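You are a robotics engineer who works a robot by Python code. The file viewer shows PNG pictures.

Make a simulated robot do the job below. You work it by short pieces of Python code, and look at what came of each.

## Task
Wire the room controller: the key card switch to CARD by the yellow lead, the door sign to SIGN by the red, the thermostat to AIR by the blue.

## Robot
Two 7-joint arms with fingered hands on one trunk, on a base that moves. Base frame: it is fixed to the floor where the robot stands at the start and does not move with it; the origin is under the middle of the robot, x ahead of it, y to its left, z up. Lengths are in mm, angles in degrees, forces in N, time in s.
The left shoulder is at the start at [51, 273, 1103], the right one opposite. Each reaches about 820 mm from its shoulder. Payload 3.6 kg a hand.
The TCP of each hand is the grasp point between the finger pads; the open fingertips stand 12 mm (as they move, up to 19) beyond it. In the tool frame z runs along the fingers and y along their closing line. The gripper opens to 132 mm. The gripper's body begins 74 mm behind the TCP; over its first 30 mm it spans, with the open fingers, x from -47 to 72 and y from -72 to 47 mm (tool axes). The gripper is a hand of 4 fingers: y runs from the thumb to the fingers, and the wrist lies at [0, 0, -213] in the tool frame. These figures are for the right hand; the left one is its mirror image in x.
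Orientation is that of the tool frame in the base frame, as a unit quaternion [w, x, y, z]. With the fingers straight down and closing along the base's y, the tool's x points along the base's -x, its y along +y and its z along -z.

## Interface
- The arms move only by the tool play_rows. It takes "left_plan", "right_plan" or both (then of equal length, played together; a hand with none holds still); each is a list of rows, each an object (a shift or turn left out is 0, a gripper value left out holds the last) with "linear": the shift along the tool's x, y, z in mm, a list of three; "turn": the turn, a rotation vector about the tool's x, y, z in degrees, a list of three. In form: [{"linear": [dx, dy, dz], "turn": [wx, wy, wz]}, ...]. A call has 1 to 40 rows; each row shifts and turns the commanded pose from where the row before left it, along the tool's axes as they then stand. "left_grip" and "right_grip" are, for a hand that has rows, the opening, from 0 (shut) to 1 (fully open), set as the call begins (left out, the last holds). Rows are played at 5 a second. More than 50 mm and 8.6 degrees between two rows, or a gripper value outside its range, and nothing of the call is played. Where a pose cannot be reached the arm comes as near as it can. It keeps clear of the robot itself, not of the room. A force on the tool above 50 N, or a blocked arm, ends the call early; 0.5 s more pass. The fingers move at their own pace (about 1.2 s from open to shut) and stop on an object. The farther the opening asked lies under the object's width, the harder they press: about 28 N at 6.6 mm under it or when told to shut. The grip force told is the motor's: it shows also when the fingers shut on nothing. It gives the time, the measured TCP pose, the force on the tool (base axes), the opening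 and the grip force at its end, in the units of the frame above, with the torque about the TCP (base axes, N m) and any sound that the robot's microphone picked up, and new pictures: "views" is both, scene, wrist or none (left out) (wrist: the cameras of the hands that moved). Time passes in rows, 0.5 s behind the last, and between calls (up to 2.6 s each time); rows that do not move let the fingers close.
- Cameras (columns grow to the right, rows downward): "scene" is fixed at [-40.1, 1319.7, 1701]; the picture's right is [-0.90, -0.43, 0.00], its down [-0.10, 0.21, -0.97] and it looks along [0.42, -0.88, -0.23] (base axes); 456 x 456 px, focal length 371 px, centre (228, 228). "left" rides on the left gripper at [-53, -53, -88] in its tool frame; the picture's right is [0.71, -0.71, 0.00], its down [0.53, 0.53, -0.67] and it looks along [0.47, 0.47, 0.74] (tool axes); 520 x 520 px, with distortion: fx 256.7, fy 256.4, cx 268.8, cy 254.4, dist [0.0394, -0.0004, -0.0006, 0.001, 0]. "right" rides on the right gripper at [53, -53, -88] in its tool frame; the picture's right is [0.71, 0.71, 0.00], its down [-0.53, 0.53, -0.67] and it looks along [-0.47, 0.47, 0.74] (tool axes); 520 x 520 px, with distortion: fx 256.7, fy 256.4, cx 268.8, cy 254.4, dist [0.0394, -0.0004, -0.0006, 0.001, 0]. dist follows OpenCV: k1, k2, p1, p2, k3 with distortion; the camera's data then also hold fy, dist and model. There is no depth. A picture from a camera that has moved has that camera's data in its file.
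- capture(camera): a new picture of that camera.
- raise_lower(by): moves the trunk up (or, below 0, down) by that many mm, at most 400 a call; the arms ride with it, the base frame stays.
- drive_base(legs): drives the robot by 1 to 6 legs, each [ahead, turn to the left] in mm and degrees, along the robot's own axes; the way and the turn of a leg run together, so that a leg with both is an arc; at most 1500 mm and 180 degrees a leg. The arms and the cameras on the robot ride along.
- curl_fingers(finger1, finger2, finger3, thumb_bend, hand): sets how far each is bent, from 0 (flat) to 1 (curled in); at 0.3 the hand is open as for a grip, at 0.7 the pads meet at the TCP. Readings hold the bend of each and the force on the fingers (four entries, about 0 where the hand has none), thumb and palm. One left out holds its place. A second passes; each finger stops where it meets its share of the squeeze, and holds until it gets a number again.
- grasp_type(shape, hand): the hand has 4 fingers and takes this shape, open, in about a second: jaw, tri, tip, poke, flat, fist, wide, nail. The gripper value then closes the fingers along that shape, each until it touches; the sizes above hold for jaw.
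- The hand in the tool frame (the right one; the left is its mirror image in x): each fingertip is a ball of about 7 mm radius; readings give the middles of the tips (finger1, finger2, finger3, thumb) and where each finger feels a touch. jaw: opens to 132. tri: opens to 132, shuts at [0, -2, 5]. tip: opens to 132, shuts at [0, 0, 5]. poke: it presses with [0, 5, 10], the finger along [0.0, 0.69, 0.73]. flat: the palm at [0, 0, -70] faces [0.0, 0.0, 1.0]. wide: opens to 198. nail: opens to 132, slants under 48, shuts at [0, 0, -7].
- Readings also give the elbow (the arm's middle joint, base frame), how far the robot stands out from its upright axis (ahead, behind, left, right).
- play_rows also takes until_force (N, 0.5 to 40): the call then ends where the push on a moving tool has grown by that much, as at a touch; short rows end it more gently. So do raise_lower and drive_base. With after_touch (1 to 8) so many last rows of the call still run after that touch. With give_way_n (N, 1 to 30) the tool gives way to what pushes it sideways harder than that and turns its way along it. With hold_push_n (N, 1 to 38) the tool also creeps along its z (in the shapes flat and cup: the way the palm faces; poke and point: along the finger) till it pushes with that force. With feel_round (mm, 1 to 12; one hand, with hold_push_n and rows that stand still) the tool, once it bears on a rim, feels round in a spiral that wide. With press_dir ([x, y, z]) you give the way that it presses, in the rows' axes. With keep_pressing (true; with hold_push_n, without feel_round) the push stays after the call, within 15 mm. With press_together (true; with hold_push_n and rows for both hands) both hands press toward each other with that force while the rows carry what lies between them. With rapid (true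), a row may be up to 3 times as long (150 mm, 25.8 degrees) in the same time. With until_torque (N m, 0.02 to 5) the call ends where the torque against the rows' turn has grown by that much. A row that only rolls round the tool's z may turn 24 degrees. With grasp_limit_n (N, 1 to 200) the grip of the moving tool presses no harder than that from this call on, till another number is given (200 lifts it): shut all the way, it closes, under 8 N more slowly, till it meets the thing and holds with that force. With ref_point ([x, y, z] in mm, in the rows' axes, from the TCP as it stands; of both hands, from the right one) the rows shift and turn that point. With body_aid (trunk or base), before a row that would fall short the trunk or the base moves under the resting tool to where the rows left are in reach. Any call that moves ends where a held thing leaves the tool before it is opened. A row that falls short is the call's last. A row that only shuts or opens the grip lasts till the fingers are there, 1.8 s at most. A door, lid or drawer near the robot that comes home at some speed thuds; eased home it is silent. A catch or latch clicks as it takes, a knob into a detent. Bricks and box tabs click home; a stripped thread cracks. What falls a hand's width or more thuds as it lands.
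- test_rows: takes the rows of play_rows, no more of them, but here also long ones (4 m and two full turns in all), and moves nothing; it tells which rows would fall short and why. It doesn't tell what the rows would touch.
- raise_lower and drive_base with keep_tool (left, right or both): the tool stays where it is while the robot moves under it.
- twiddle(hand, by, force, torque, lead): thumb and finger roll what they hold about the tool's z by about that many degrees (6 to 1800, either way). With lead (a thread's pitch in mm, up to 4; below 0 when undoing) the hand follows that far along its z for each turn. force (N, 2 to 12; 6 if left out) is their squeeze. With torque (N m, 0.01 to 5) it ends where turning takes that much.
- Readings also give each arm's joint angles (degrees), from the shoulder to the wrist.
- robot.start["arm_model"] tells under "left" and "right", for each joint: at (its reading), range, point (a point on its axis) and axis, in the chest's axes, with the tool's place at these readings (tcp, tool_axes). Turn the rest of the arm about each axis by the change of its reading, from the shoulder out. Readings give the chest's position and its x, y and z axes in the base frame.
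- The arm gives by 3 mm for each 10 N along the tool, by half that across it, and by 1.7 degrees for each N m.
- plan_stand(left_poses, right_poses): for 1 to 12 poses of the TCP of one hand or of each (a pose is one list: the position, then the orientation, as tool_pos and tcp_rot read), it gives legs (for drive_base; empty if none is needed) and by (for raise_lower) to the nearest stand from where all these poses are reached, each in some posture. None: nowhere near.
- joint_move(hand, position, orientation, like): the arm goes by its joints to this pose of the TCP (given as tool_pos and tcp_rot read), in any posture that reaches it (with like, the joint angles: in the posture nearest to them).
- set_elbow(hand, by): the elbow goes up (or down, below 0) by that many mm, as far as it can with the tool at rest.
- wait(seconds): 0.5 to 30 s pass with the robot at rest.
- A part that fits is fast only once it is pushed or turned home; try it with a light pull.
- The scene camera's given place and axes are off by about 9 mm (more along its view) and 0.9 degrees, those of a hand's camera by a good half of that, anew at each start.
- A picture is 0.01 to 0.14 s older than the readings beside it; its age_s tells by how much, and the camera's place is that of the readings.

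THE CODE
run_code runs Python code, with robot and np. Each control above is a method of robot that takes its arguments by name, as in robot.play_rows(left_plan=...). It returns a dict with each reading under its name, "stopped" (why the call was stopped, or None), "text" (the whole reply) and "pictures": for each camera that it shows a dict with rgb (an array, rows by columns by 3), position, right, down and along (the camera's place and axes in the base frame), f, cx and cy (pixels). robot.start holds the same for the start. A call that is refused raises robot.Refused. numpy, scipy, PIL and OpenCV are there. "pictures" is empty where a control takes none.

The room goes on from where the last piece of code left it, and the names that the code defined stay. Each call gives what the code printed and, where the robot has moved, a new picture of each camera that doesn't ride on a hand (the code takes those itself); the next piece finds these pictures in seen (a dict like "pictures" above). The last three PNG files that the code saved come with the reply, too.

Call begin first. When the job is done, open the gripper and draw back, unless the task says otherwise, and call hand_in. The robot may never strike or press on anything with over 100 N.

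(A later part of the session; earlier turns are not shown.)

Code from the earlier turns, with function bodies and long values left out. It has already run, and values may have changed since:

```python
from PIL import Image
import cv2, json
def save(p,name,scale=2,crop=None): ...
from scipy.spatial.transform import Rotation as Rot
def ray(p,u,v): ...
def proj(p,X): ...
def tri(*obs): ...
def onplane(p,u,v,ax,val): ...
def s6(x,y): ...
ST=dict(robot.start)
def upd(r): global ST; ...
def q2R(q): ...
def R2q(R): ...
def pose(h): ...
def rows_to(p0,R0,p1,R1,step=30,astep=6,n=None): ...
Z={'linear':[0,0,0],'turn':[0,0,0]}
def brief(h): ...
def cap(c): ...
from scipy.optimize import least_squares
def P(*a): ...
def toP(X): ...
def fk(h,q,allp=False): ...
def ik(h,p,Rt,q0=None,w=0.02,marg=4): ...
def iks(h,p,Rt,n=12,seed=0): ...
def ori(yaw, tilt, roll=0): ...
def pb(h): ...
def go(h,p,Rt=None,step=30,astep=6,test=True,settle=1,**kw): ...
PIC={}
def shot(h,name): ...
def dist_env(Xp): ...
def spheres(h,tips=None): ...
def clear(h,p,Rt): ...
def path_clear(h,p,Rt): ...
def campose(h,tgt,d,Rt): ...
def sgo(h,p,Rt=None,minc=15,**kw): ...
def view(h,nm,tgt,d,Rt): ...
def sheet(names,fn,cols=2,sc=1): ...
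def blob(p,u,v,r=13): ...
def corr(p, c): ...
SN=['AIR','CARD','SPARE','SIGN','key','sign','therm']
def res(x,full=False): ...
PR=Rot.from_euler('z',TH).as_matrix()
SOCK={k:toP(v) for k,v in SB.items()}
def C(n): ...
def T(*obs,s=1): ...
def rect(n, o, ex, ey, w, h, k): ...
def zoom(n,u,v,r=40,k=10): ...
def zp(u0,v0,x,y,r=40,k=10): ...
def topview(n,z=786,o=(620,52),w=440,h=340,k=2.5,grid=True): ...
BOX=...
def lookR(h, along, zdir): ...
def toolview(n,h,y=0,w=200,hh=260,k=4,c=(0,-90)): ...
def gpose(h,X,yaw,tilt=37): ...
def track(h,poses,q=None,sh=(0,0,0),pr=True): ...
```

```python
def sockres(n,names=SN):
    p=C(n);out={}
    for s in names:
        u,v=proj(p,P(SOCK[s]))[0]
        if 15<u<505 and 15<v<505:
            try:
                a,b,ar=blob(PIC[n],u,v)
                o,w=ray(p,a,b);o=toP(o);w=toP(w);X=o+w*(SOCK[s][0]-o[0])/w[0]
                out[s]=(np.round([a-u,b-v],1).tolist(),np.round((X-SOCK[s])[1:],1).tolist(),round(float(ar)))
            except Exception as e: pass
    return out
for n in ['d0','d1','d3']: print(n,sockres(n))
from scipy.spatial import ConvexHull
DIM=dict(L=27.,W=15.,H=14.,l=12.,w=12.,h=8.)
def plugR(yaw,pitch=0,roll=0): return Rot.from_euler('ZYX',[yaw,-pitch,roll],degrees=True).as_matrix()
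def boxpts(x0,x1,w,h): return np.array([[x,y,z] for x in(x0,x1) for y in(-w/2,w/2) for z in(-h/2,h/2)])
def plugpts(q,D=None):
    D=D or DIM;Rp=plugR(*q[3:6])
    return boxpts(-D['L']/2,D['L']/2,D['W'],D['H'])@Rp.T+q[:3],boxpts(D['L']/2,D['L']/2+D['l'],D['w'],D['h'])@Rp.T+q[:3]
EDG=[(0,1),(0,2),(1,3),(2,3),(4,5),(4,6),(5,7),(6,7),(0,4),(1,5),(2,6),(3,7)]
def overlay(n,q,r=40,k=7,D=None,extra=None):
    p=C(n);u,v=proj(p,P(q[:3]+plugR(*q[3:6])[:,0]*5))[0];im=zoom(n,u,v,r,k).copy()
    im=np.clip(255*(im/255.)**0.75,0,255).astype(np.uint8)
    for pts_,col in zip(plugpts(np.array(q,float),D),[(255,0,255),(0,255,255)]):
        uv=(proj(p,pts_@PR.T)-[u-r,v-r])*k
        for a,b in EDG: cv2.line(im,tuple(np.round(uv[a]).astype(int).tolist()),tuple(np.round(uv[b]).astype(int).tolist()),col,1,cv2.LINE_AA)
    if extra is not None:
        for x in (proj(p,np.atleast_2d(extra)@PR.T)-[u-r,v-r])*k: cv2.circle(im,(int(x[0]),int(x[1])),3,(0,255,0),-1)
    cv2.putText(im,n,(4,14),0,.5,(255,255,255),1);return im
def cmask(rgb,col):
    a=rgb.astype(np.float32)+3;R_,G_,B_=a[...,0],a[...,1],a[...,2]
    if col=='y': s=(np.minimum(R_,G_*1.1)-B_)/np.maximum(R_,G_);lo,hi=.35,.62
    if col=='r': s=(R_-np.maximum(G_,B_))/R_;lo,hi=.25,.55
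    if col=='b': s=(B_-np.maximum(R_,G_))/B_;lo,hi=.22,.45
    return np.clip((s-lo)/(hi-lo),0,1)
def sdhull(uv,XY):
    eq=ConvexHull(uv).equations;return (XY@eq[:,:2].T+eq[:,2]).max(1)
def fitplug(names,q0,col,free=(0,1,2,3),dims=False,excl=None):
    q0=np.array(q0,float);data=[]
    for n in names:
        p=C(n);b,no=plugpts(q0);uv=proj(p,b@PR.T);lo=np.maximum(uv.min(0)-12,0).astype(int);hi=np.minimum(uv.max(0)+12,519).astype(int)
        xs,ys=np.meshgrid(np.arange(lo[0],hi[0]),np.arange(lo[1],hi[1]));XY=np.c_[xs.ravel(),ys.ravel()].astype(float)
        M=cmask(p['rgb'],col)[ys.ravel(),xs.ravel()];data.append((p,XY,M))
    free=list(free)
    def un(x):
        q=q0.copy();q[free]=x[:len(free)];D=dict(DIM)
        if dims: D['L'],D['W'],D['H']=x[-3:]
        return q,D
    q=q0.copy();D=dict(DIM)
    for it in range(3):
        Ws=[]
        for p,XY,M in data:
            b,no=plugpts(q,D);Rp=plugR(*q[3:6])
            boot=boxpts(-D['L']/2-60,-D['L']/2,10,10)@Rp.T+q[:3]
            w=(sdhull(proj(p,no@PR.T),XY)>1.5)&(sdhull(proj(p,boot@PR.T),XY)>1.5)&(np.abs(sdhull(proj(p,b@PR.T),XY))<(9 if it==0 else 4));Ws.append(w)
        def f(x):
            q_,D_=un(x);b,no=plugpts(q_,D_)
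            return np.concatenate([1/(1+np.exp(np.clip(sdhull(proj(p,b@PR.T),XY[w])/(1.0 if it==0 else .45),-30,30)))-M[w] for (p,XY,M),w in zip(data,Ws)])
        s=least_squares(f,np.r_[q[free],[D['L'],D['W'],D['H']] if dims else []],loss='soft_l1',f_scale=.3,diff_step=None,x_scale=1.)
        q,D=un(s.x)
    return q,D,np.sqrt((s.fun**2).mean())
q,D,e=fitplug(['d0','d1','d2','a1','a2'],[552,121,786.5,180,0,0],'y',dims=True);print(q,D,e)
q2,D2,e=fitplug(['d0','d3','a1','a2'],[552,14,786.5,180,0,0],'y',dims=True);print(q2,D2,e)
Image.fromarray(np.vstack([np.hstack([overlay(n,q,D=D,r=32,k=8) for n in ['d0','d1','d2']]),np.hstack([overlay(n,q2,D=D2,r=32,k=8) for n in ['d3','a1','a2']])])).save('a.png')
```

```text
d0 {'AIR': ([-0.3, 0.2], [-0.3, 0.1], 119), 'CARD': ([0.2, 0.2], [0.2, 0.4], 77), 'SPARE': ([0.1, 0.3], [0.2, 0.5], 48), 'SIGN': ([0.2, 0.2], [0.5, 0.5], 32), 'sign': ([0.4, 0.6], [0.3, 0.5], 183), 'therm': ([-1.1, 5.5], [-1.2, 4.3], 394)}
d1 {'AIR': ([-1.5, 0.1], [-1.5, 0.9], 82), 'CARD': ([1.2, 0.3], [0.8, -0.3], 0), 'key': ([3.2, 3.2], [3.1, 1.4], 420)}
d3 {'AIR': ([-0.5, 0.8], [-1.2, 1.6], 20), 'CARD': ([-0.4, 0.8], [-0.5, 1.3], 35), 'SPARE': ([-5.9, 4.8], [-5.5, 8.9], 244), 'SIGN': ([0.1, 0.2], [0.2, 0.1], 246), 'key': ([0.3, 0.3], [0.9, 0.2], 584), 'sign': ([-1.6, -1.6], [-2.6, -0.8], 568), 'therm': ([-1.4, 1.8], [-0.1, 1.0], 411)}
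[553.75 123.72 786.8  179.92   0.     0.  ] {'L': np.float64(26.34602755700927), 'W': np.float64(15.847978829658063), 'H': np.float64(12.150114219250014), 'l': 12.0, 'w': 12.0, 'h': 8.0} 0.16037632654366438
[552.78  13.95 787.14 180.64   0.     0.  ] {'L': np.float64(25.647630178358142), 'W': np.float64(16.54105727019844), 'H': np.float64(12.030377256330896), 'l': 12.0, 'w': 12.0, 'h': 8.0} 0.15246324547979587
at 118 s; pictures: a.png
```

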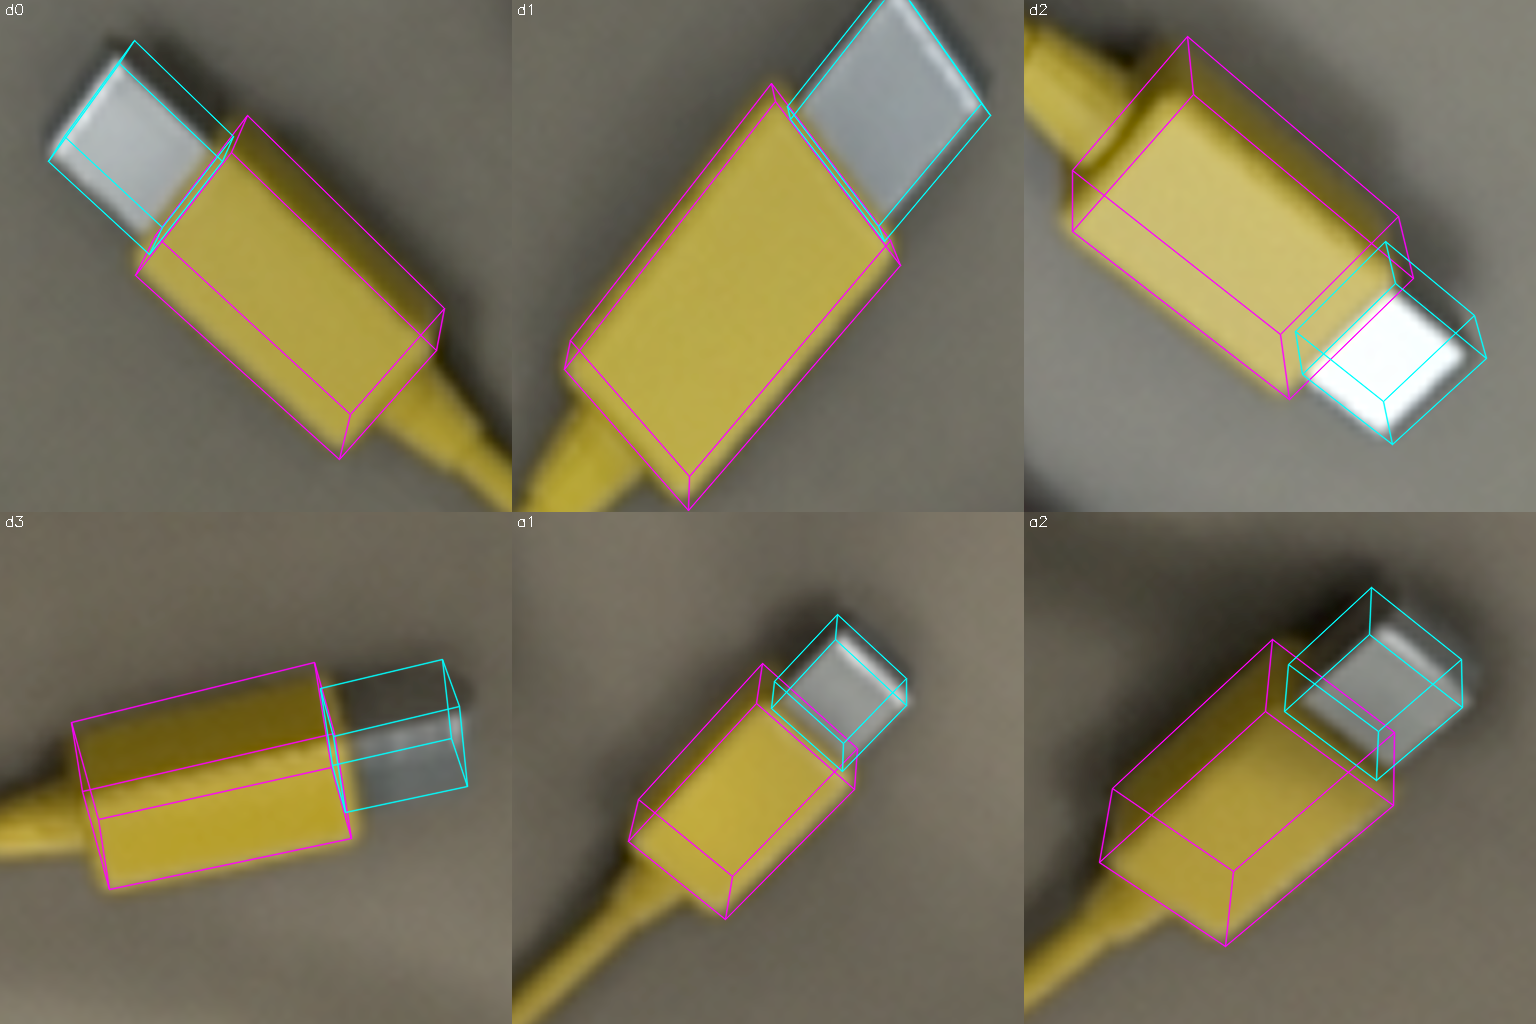

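```python
DIM.update(L=26.5,W=16.,H=12.3,l=11.7);ZS=780.7
BOX[0]=((483,-143,ZS-20),(790,250,ZS))
def slim(h,b=0.62):
    upd(robot.grasp_type(shape='jaw',hand=h))
    upd(robot.curl_fingers(finger1=1,hand=h));upd(robot.curl_fingers(finger3=1,hand=h))
    upd(robot.curl_fingers(finger2=0.5,thumb_bend=0.5,hand=h))
    r=upd(robot.curl_fingers(finger2=b,thumb_bend=b-0.01,hand=h));print(r[h+'_fingertips'],r[h+'_bend'])
sgo('right',P(600,-150,960),ori(20,10))
upd(robot.set_elbow(hand='left',by=-170));pb('left')
slim('left')
p,Rt=gpose('left',(557,123.7,830),180,36)
p0,R0_=pose('left');print(robot.test_rows(left_plan=rows_to(p0,R0_,p,Rt,10,3))['text'])
track('left',[gpose('left',(557,123.7,860),180,18),(p,Rt),gpose('left',(557,123.7,789),180,36)]);print(clear('left',*gpose('left',(557,123.7,789),180,36)))
```

```text
left P [568.66 121.94 879.9 ] z [0.0, 0.0, -1.0] x [-1.0, 0.09, 0.0] F [ 0.06  0.19 -0.5 ] w 131.8 J [112, 24, -125, 104, 108, -38, 171] elb [ 531.  307. 1316.] None
[[17.4, -0.2, -40.6], [-1.0, 19.9, 4.6], [-10.7, 0.0, -21.8], [0.0, -18.8, 3.1]] [1.0, 0.62, 0.89, 0.62]
every row is in reach
left fingertips at the last pose, as now bent (base frame): [[515.0, 278.0, 878.0], [496.0, 293.0, 830.0], [526.0, 281.0, 846.0], [508.0, 257.0, 832.0]]
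[559. 124. 865.] [  99   25 -116   90  126  -55  153] err 0.0 elb [ 545.  332. 1252.] wr [ 624.  124. 1067.]
[560. 124. 834.] [  86   18 -111   65  136  -76  136] err 0.0 elb [ 544.  316. 1171.] wr [ 685.  124. 1006.]
[560. 124. 793.] [  82   14 -112   58  135  -75  133] err 0.0 elb [ 537.  303. 1138.] wr [685. 124. 965.]
[51.34 41.97  1.86 33.24 47.42  0.04 15.69  1.84 83.92 65.11 46.3  65.11]
at 126 s; pictures: scene
```

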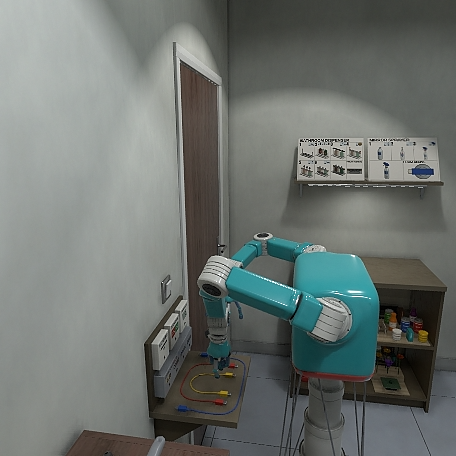

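```python
go('left',*gpose('left',(532,123.7,835),180,36),step=15,astep=4);pb('left')
Rt=lookR('right',(0.05,1,-0.1),(0.3,0,-1));p=campose('right',P(660,123,900),330,Rt);print(toP(p),path_clear('right',p,Rt),ik('right',p,Rt))
sgo('right',p,Rt,settle=2);pb('right');shot('right','e1');save(PIC['e1'],'a.png',2)
def sideview(n,t,o=(660,900),w=320,h=320,k=3,sgn=1):
    im=rect(n,(o[0],t,o[1]),(1,0,0),(0,0,-1),w,h,k).copy();im=np.clip(255*(im/255.)**0.8,0,255).astype(np.uint8)
    st=20 if w>150 else 10
    for x in np.arange(np.ceil((o[0]-w/2)/st)*st,o[0]+w/2,st):
        X=int((x-o[0]+w/2)*k);cv2.line(im,(X,0),(X,im.shape[0]),(130,130,130),1);cv2.putText(im,'%d'%x,(X+1,12),0,.4,(255,255,255),1)
    for z in np.arange(np.ceil((o[1]-h/2)/st)*st,o[1]+h/2,st):
        Y=int((o[1]+h/2-z)*k);cv2.line(im,(0,Y),(im.shape[1],Y),(130,130,130),1);cv2.putText(im,'%d'%z,(2,Y-2),0,.4,(255,255,255),1)
    return im
Image.fromarray(sideview('e1',123.7,(650,940))).save('b.png');save(cap('scene'),'s.png',6,(130,260,270,420))
```

```text
left P [536.89 124.06 839.4 ] z [-0.58, -0.0, -0.81] x [-0.81, -0.0, 0.58] F [-0.22 -0.04 -0.1 ] w 37.1 J [88, 21, -112, 74, 136, -71, 141] elb [ 546.  329. 1187.] None
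[650.21 -90.45 918.41] 19.546997994738614 (array([ 50.86,  58.82, -61.35, 107.21,  88.51, -40.98, -93.19]), np.float64(0.026882170078526963))
right P [649.71 -87.47 917.2 ] z [0.22, 0.66, -0.72] x [-0.55, -0.52, -0.65] F [-0.26  0.91 -0.6 ] w 131.7 J [55, 60, -68, 107, 90, -37, -93] elb [ 427. -453. 1133.] None
at 131 s; pictures: scene, a.png, b.png, s.png
```

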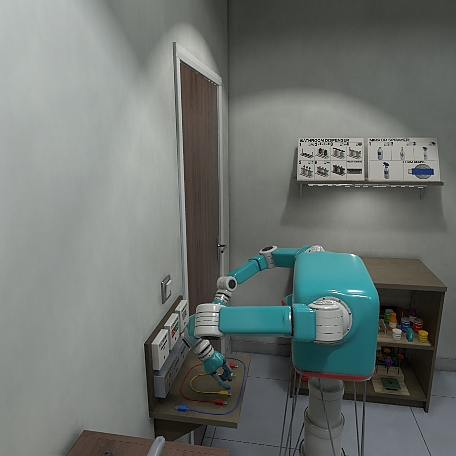

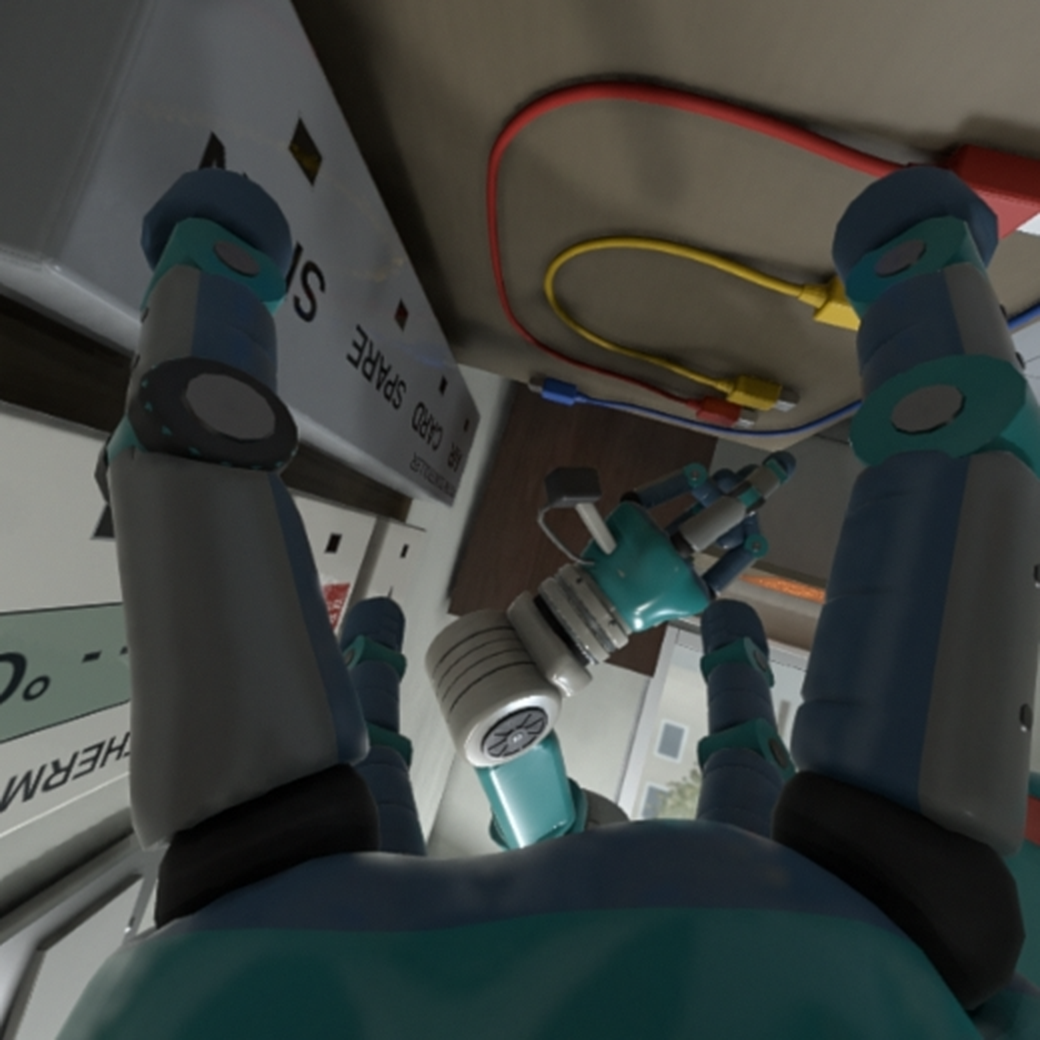

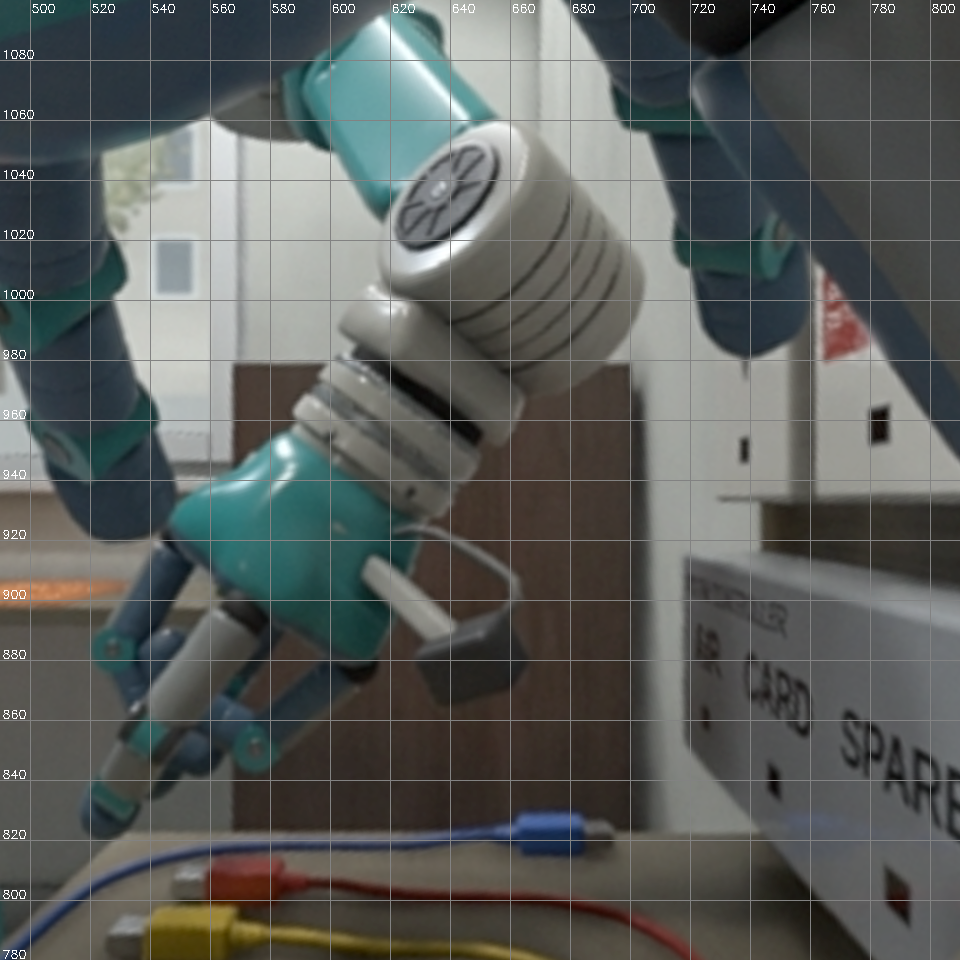

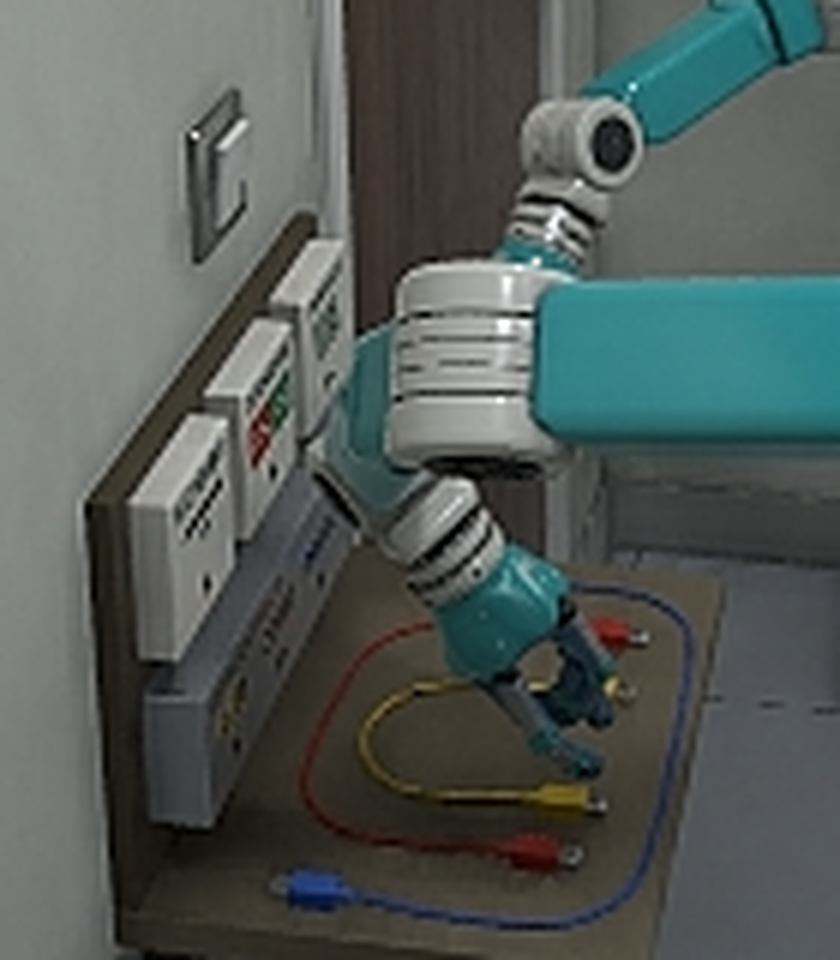

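```python
def fine(h,p,Rt,tol=0.6,n=3,**kw):
    for i in range(n):
        p0,R0_=pose(h);e=np.linalg.norm(p-p0);a=np.degrees(np.linalg.norm(Rot.from_matrix(R0_.T@Rt).as_rotvec()))
        if e<tol and a<0.4: break
        r=go(h,p,Rt,step=10,astep=3,settle=2,test=False,**kw)
        if r['stopped']: return r
def pinch(h):
    p,Rt=pose(h);t=np.array(ST[h+'_fingertips']);return toP(p+Rt@t[1]),toP(p+Rt@t[3])
fine('left',*gpose('left',(557,123.7,812),180,36));pb('left')
r=go('left',*gpose('left',(557,123.7,791),180,36),step=4,until_force=3);pb('left');print(pinch('left'))
shot('right','e2');shot('left','e3')
qY=np.array([553.75,123.72,786.8,180,0,0])
Image.fromarray(np.hstack([overlay('e2',qY,40,9),overlay('e3',qY,90,4)])).save('a.png')
```

```text
left P [560.6  123.96 816.4 ] z [-0.59, 0.01, -0.81] x [-0.81, 0.01, 0.59] F [-0.15 -0.16  0.  ] w 37.1 J [84, 17, -111, 62, 135, -76, 135] elb [ 542.  309. 1157.] None
left P [559.1  123.46 793.1 ] z [-0.59, -0.0, -0.81] x [-0.81, -0.0, 0.59] F [ 0.16 -0.15  0.7 ] w 37.1 J [81, 15, -112, 59, 134, -75, 134] elb [ 540.  305. 1138.] None
(array([557.17, 143.35, 788.78]), array([556.86, 104.45, 790.18]))
at 135 s; pictures: scene, a.png
```

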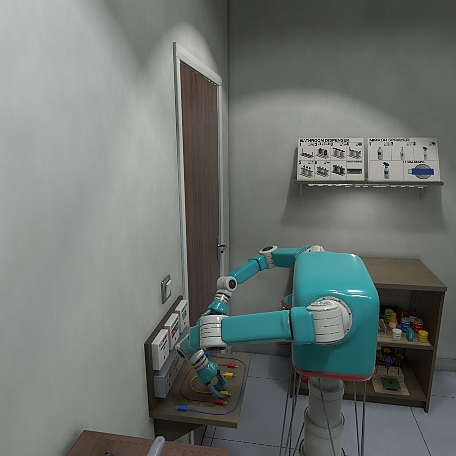

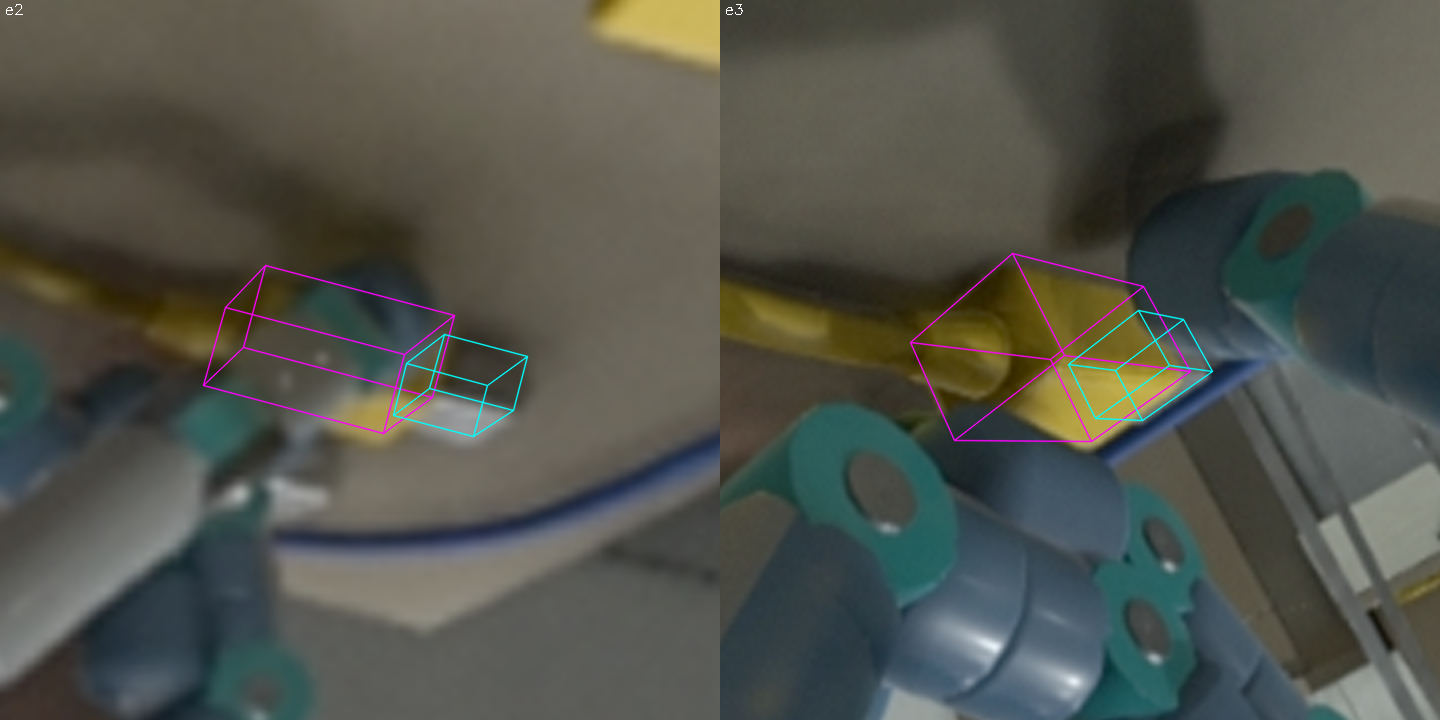

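```python
def rel(h,d,n=1,z=0,**kw):
    # shift d (panel frame) in n rows
    Rt=pose(h)[1];v=(Rt.T@P(d)/n).tolist()
    return upd(robot.play_rows(**{h+'_plan':[{'linear':v,'turn':[0,0,0]}]*n+[Z]*z},**kw))
for i in range(6):
    r=rel('left',(0,0,-1),1,3,until_force=2.5)
    print(toP(r['left_tool_pos']),pinch('left'),r.get('left_mean force'),r['left_finger forces'],r['stopped'])
    if r['stopped'] or max(r['left_finger forces'])>0.8: break
print(r['text'])
```

```text
[559.12 123.14 793.6 ] (array([557.19, 143.04, 789.28]), array([556.88, 104.14, 790.68])) [-0.01, -0.03, 0.23] [0.1, 0.1, 0.0, 0.0, 0.0, 0.0] None
[558.29 123.17 791.7 ] (array([556.36, 143.07, 787.38]), array([556.05, 104.17, 788.78])) [0.21, 0.03, 0.36] [0.0, 0.2, 0.0, 0.0, 0.0, 0.1] None
[560.  123.3 792.9] (array([556.71, 143.49, 788.09]), array([557.76, 104.3 , 789.98])) [0.77, 0.29, 2.41] [0.0, 2.7, 0.0, 0.0, 0.1, 0.0] stopped in row 4 (left hand): the force on the tool changed by as much as was asked; the commanded pose now lies on the row's line, as far along as the tool got
time_s: 138.7
left_tool_pos: [503.6, 274.2, 792.9]
left_tcp_rot: [-0.307, -0.134, 0.941, -0.044]
left_ft_force: [0.8, -0.6, 2.3]
left_mean force: [0.77, 0.29, 2.41]
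left_ft_torque: [0.01, 0.01, -0.02]
left_gripper_width: 37.2
left_grip_force: 1.6
left_shape: fingers
left_bend: [1.0, 0.62, 0.89, 0.61]
left_finger forces: [0.0, 2.7, 0.0, 0.0, 0.1, 0.0]
left_fingertips: [[17.4, -0.2, -40.6], [-0.2, 20.2, 5.8], [-10.7, 0.0, -21.8], [0.1, -19.0, 3.7]]
left_touch: [-, [-3.9, 18.9, 13.1], -, -]
left_joint angles: [81.2, 14.6, -111.5, 58.2, 133.9, -75.4, 133.9]
left_elbow: [432.3, 443.8, 1139.0]
right_tool_pos: [648.4, 96.3, 917.1]
right_tcp_rot: [0.219, -0.509, 0.774, 0.306]
right_ft_force: [0.1, 0.3, -0.3]
right_mean force: [0.11, 0.32, 0.07]
right_ft_torque: [-0.01, 0.03, 0.02]
right_gripper_width: 131.7
right_grip_force: 0.1
right_shape: jaw
right_bend: [0.3, 0.3, 0.3, 0.3]
right_finger forces: [0.0, 0.0, 0.0, 0.0, 0.0, 0.1]
right_fingertips: [[71.5, -1.0, 4.4], [0.7, 72.6, 5.3], [-73.8, -0.2, 5.9], [-0.4, -73.7, 5.4]]
right_joint angles: [55.4, 60.1, -67.7, 107.4, 90.4, -37.3, -92.5]
right_elbow: [535.8, -316.5, 1132.6]
left joints allow a turn about the tool's z of: [310.0, -50.0]
trunk travel left (down, up): [-471.0, 204.0]
robot x, y, heading: [161.4, 107.7, 14.9]
stands out: [560.0, 260.0, 344.0, 568.0]
chest position: [167.6, 105.8, 1193.2]
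chest axes: [[0.9649, 0.2623, -0.0165], [-0.2623, 0.965, 0.0002], [0.0159, 0.0042, 0.9999]]
stopped in row 4 (left hand): the force on the tool changed by as much as was asked; the commanded pose now lies on the row's line, as far along as the tool got
at 139 s; pictures: scene
```

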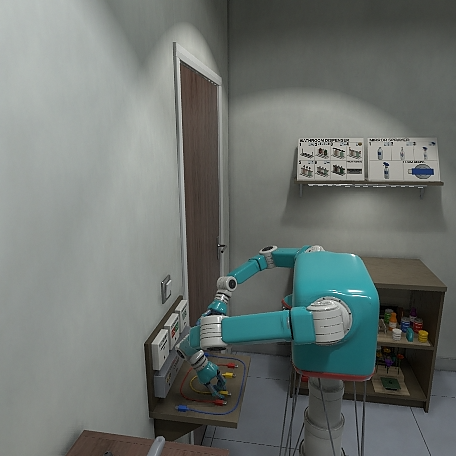

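```python
r=rel('left',(0,0,1.2),1,2);print(r['left_finger forces'],r['left_mean force'])
def hs(h):
    print(h,'P',toP(ST[h+'_tool_pos']),'F',toP(ST[h+'_ft_force']),'tips',ST[h+'_fingertips'][1],ST[h+'_fingertips'][3],'ff',ST[h+'_finger forces'],'bend',ST[h+'_bend'],'gf',ST[h+'_grip_force'],ST['stopped'])
r=upd(robot.curl_fingers(finger2=0.75,thumb_bend=0.75,hand='left'));hs('left');print(r.get('left_touch'))
r=upd(robot.wait(seconds=1));hs('left');print(r.get('left_touch'),r['left_mean force'])
shot('right','e2');shot('left','e3')
Image.fromarray(np.hstack([overlay('e2',qY,40,9),overlay('e3',qY,90,4)])).save('a.png')
```

```text
[0.0, 0.7, 0.1, 0.0, 0.0, 0.0] [-0.07, 0.73, 2.91]
left P [559.51 122.71 794.9 ] F [-0.19 -2.44  4.5 ] tips [-0.1, 19.1, 7.2] [-0.4, -4.8, 4.8] ff [0.1, 16.8, 0.0, 0.1, 12.1, 0.0] bend [1.0, 0.62, 0.89, 0.77] gf 14.2 None
[None, [-0.9, 15.5, 10.3], None, [-0.2, -1.8, 5.7]]
left P [559.51 122.71 794.9 ] F [ 0.6 -0.8  5.4] tips [-0.1, 19.1, 7.2] [0.6, -5.8, 4.5] ff [0.1, 15.6, 0.1, 0.0, 11.6, 0.0] bend [1.0, 0.62, 0.89, 0.76] gf 13.6 None
[None, [-0.6, 14.7, 9.9], None, [-0.2, -1.4, 6.5]] [1.1, -1.59, 5.27]
at 142 s; pictures: scene, a.png
```

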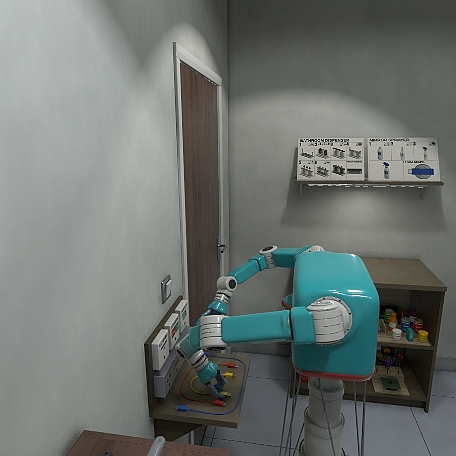

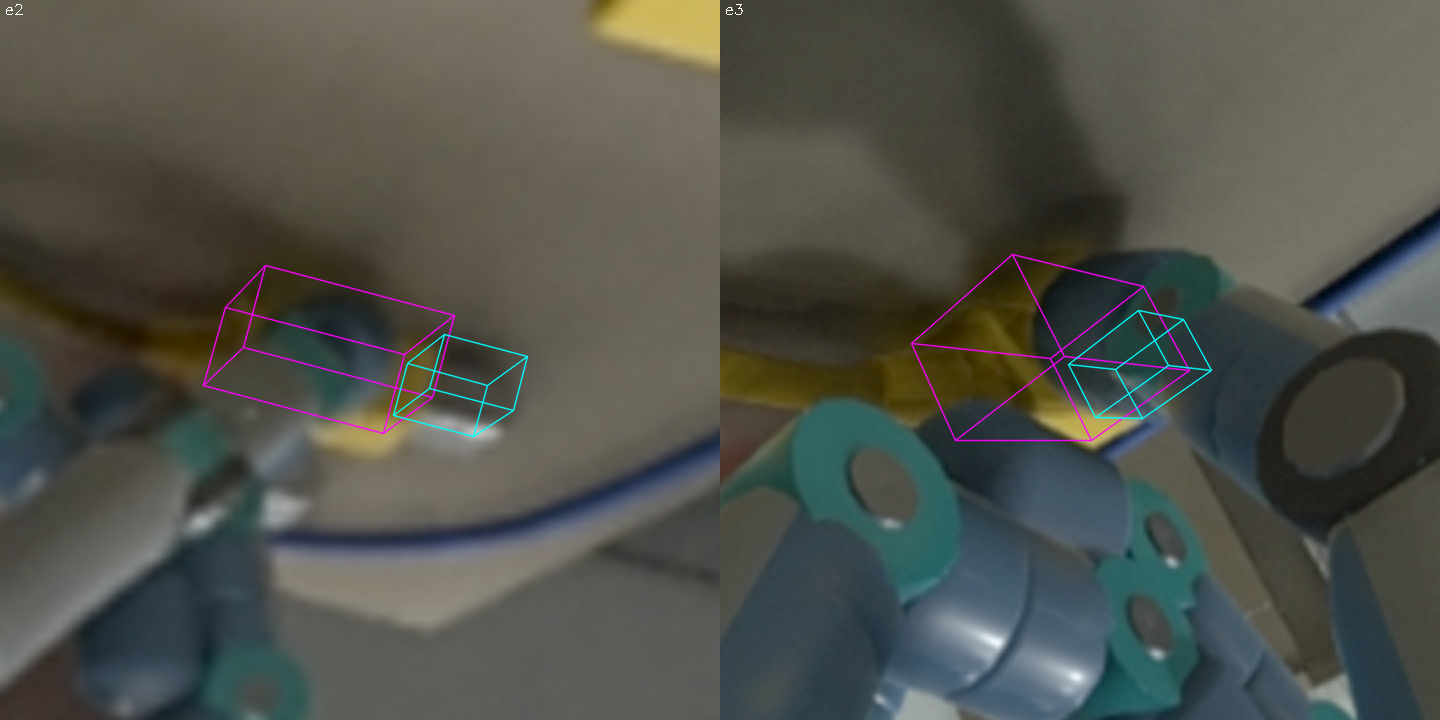

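```python
r=upd(robot.curl_fingers(finger2=0.58,thumb_bend=0.58,hand='left'));hs('left')
rel('left',(0,0,12),2,2);hs('left')
shot('right','e2');shot('left','e3')
q1=qY.copy();q1[1]+=6.5
Image.fromarray(np.hstack([overlay('e2',q1,40,9),overlay('e3',q1,90,4)])).save('a.png')
```

```text
left P [560.33 125.91 795.8 ] F [0.99 3.05 8.4 ] tips [-0.3, 27.7, 9.8] [0.1, -35.2, 7.1] ff [0.0, 8.7, 0.1, 0.1, 0.0, 0.0] bend [1.0, 0.56, 0.89, 0.33] gf 5.2 None
left P [557.53 124.12 804.  ] F [-0.38  0.11  0.  ] tips [-0.3, 28.1, 6.7] [0.2, -36.3, 6.7] ff [0.0, 0.0, 0.1, 0.0, 0.0, 0.0] bend [1.0, 0.57, 0.89, 0.37] gf 0.1 None
at 145 s; pictures: scene, a.png
```

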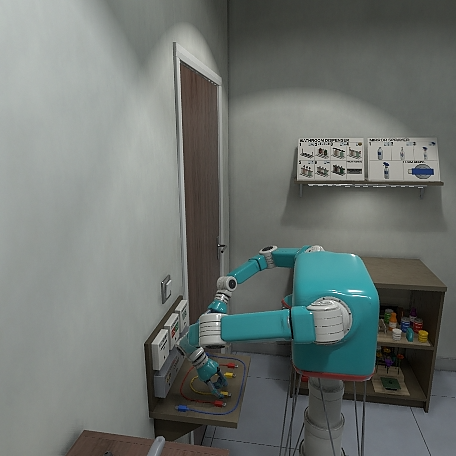

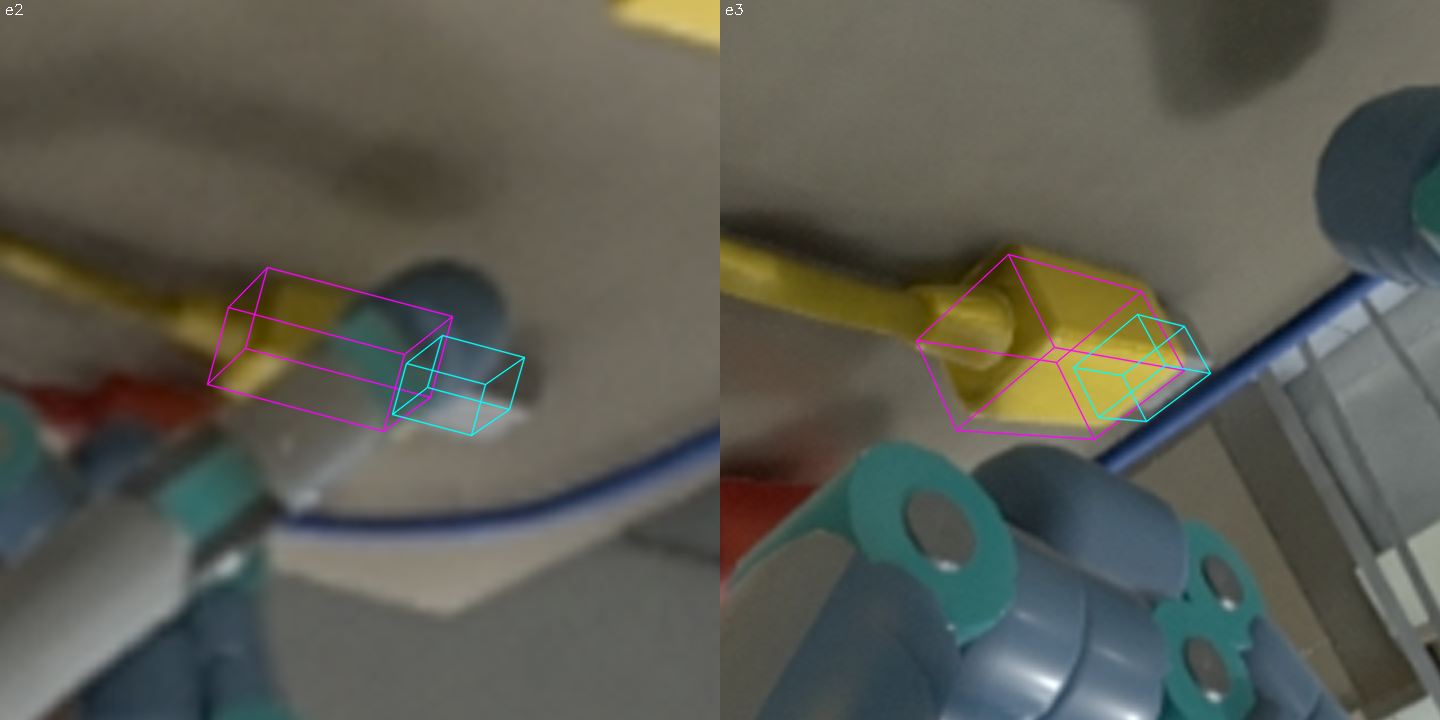

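```python
rel('left',(-8,0,22),2,2);shot('right','e4');shot('left','e5')
q1,D,e=fitplug(['e3','e4','e5'],[553.7,127,786.8,180,0,0],'y');print(q1,e)
Image.fromarray(np.hstack([overlay(n,q1,45,6) for n in ['e3','e4','e5']])).save('a.png')
for b in [0.6,0.61,0.62,0.63,0.64,0.65,0.66,0.68]:
    r=upd(robot.curl_fingers(finger2=b,thumb_bend=b,hand='left'));print(b,r['left_fingertips'][1],r['left_fingertips'][3],r['left_bend'])
for b in [0.65,0.63,0.61,0.63]:
    r=upd(robot.curl_fingers(finger2=b,thumb_bend=b,hand='left'));print(b,r['left_fingertips'][1],r['left_fingertips'][3],r['left_bend'])
```

```text
[551.7  129.68 785.28 179.66   0.     0.  ] 0.19034859537002982
0.6 [-0.1, 22.8, 5.7] [-0.3, -19.8, 3.7] [1.0, 0.6, 0.89, 0.61]
0.61 [0.0, 21.6, 4.5] [-0.5, -19.2, 3.8] [1.0, 0.61, 0.89, 0.62]
0.62 [-0.1, 19.7, 5.3] [0.1, -17.3, 4.2] [1.0, 0.62, 0.89, 0.63]
0.63 [0.3, 17.9, 5.1] [0.1, -17.3, 4.2] [1.0, 0.63, 0.89, 0.64]
0.64 [-0.6, 17.1, 4.4] [0.5, -14.9, 4.5] [1.0, 0.64, 0.89, 0.65]
0.65 [-0.3, 14.8, 4.6] [-0.3, -12.9, 3.7] [1.0, 0.65, 0.89, 0.66]
0.66 [0.3, 12.9, 5.1] [-0.6, -12.0, 3.9] [1.0, 0.66, 0.89, 0.69]
0.68 [-0.4, 10.2, 5.7] [0.4, -9.3, 4.5] [1.0, 0.68, 0.89, 0.7]
0.65 [-1.2, 14.5, 5.3] [0.5, -13.1, 3.0] [1.0, 0.65, 0.89, 0.66]
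0.63 [-0.2, 17.7, 5.1] [0.6, -16.3, 4.1] [1.0, 0.63, 0.89, 0.64]
0.61 [0.5, 21.2, 5.1] [-0.8, -18.7, 3.1] [1.0, 0.61, 0.89, 0.62]
0.63 [0.0, 19.1, 4.1] [-0.7, -17.1, 4.7] [1.0, 0.63, 0.89, 0.64]
at 157 s; pictures: scene, a.png
```

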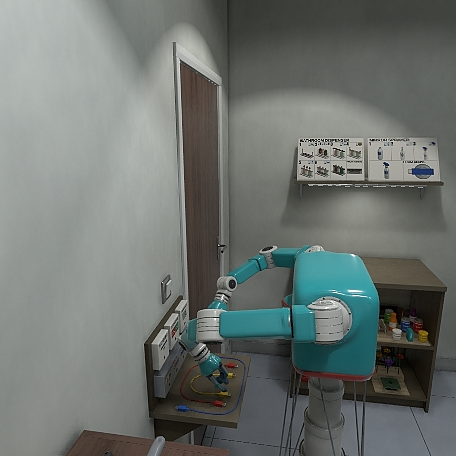

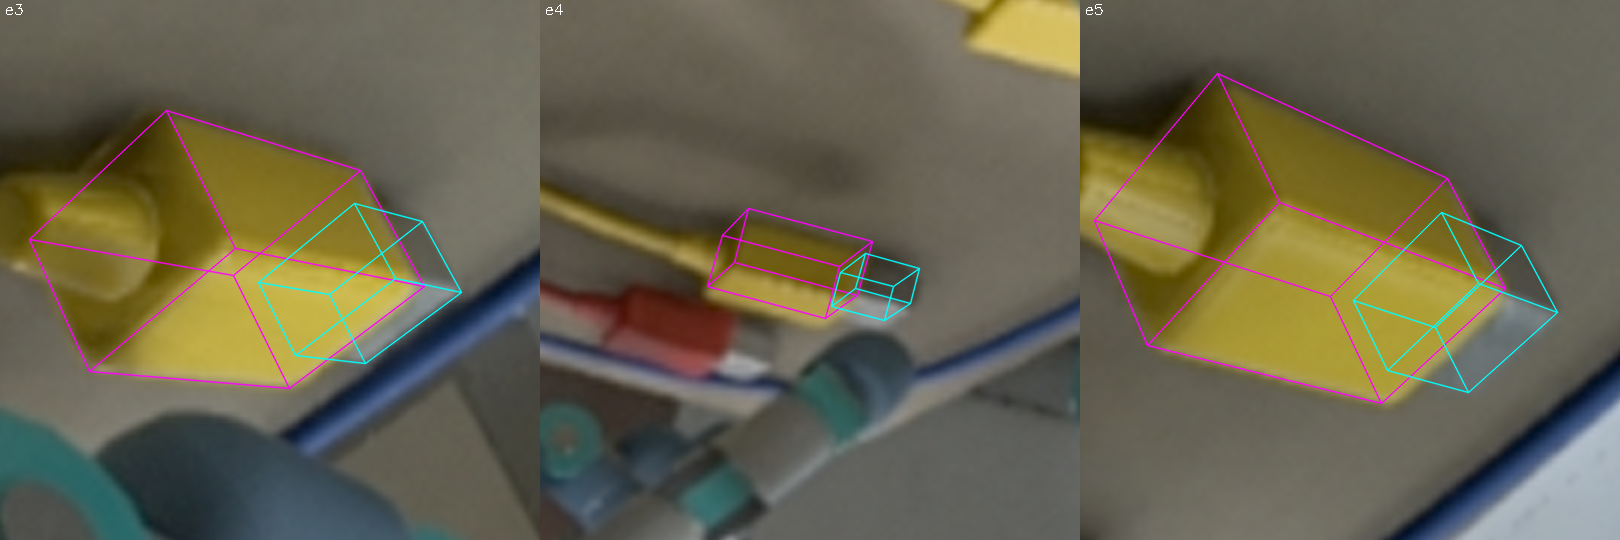

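```python
q1,D,e=fitplug(['e3','e4','e5'],[553.7,128,786.3,180,0,0],'y',free=(0,1,3));print(q1,e)
def fing(h,b,tb=None):
    return upd(robot.curl_fingers(finger2=b,thumb_bend=(b-0.007 if tb is None else tb),hand=h))
fing('left',0.615)
tt=q1[1]
fine('left',*gpose('left',(q1[0]+3,tt,805),180,36));hs('left')
r=go('left',*gpose('left',(q1[0]+3,tt,791),180,36),step=4,until_force=2,settle=2);hs('left')
for i in range(8):
    r=rel('left',(0,0,-0.6),1,3)
    print(toP(r['left_tool_pos']),r.get('left_mean force'),r['left_finger forces'])
    if max(r['left_finger forces'])>0.5: break
r=rel('left',(0,0,1.0),1,3);hs('left');print(r['left_mean force'])
```

```text
[552.93 128.92 786.3  179.16   0.     0.  ] 0.19721332058230592
left P [558.57 128.81 809.3 ] F [0.15 0.16 0.2 ] tips [-0.3, 20.8, 5.6] [-0.2, -20.2, 3.7] ff [0.0, 0.0, 0.0, 0.1, 0.1, 0.0] bend [1.0, 0.61, 0.89, 0.61] gf 0.1 None
left P [557.23 128.48 793.7 ] F [-0.03 -0.82  0.3 ] tips [-0.3, 20.8, 5.6] [-0.2, -20.2, 3.7] ff [0.0, 0.1, 0.0, 0.0, 0.1, 0.0] bend [1.0, 0.61, 0.89, 0.61] gf 0.0 None
[558.52 127.89 792.6 ] [-0.26, 0.02, 0.18] [0.1, 0.0, 0.0, 0.0, 0.0, 0.1]
[558.52 127.89 792.6 ] [0.05, 0.19, 0.27] [0.0, 0.0, 0.0, 0.0, 0.1, 0.0]
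[558.49 127.8  792.1 ] [-0.08, 0.41, 1.11] [0.0, 0.8, 0.0, 0.0, 0.0, 0.0]
left P [557.17 129.01 792.6 ] F [0.59 0.25 0.1 ] tips [-0.3, 20.8, 5.6] [-0.2, -20.2, 3.7] ff [0.1, 0.0, 0.0, 0.0, 0.0, 0.0] bend [1.0, 0.61, 0.89, 0.61] gf 0.1 None
[-0.05, -0.22, 0.07]
at 165 s; pictures: scene
```

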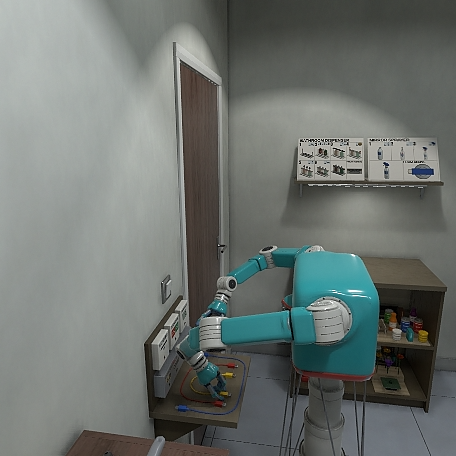

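```python
fing('left',0.645);hs('left')
fing('left',0.75);hs('left');print(ST.get('left_touch'))
r=upd(robot.wait(seconds=1));hs('left');print(r.get('left_touch'),r['left_mean force'])
shot('right','e2');shot('left','e3')
Image.fromarray(np.hstack([overlay('e2',q1,40,9),overlay('e3',q1,90,4)])).save('a.png')
```

```text
left P [557.17 129.01 792.6 ] F [-0.58  0.17 -0.4 ] tips [0.5, 15.8, 4.4] [-0.7, -16.5, 3.9] ff [0.1, 0.0, 0.0, 0.1, 0.1, 0.0] bend [1.0, 0.64, 0.89, 0.64] gf 0.1 None
left P [559.15 127.92 794.4 ] F [0.69 0.22 3.6 ] tips [-0.3, 19.4, 7.8] [-0.4, -3.8, 4.4] ff [0.0, 16.0, 0.0, 0.1, 13.0, 0.1] bend [1.0, 0.61, 0.89, 0.76] gf 14.4 None
[None, [-0.8, 15.7, 9.6], None, [0.1, -0.3, 5.6]]
left P [559.11 128.14 794.4 ] F [-0.12 -0.07  3.  ] tips [-0.3, 19.4, 7.8] [-0.5, -5.0, 3.8] ff [0.0, 14.5, 0.0, 0.0, 11.6, 0.0] bend [1.0, 0.61, 0.89, 0.75] gf 13.0 None
[None, [-1.2, 16.4, 8.9], None, [0.4, -0.9, 5.7]] [0.77, -0.87, 4.0]
at 168 s; pictures: scene, a.png
```

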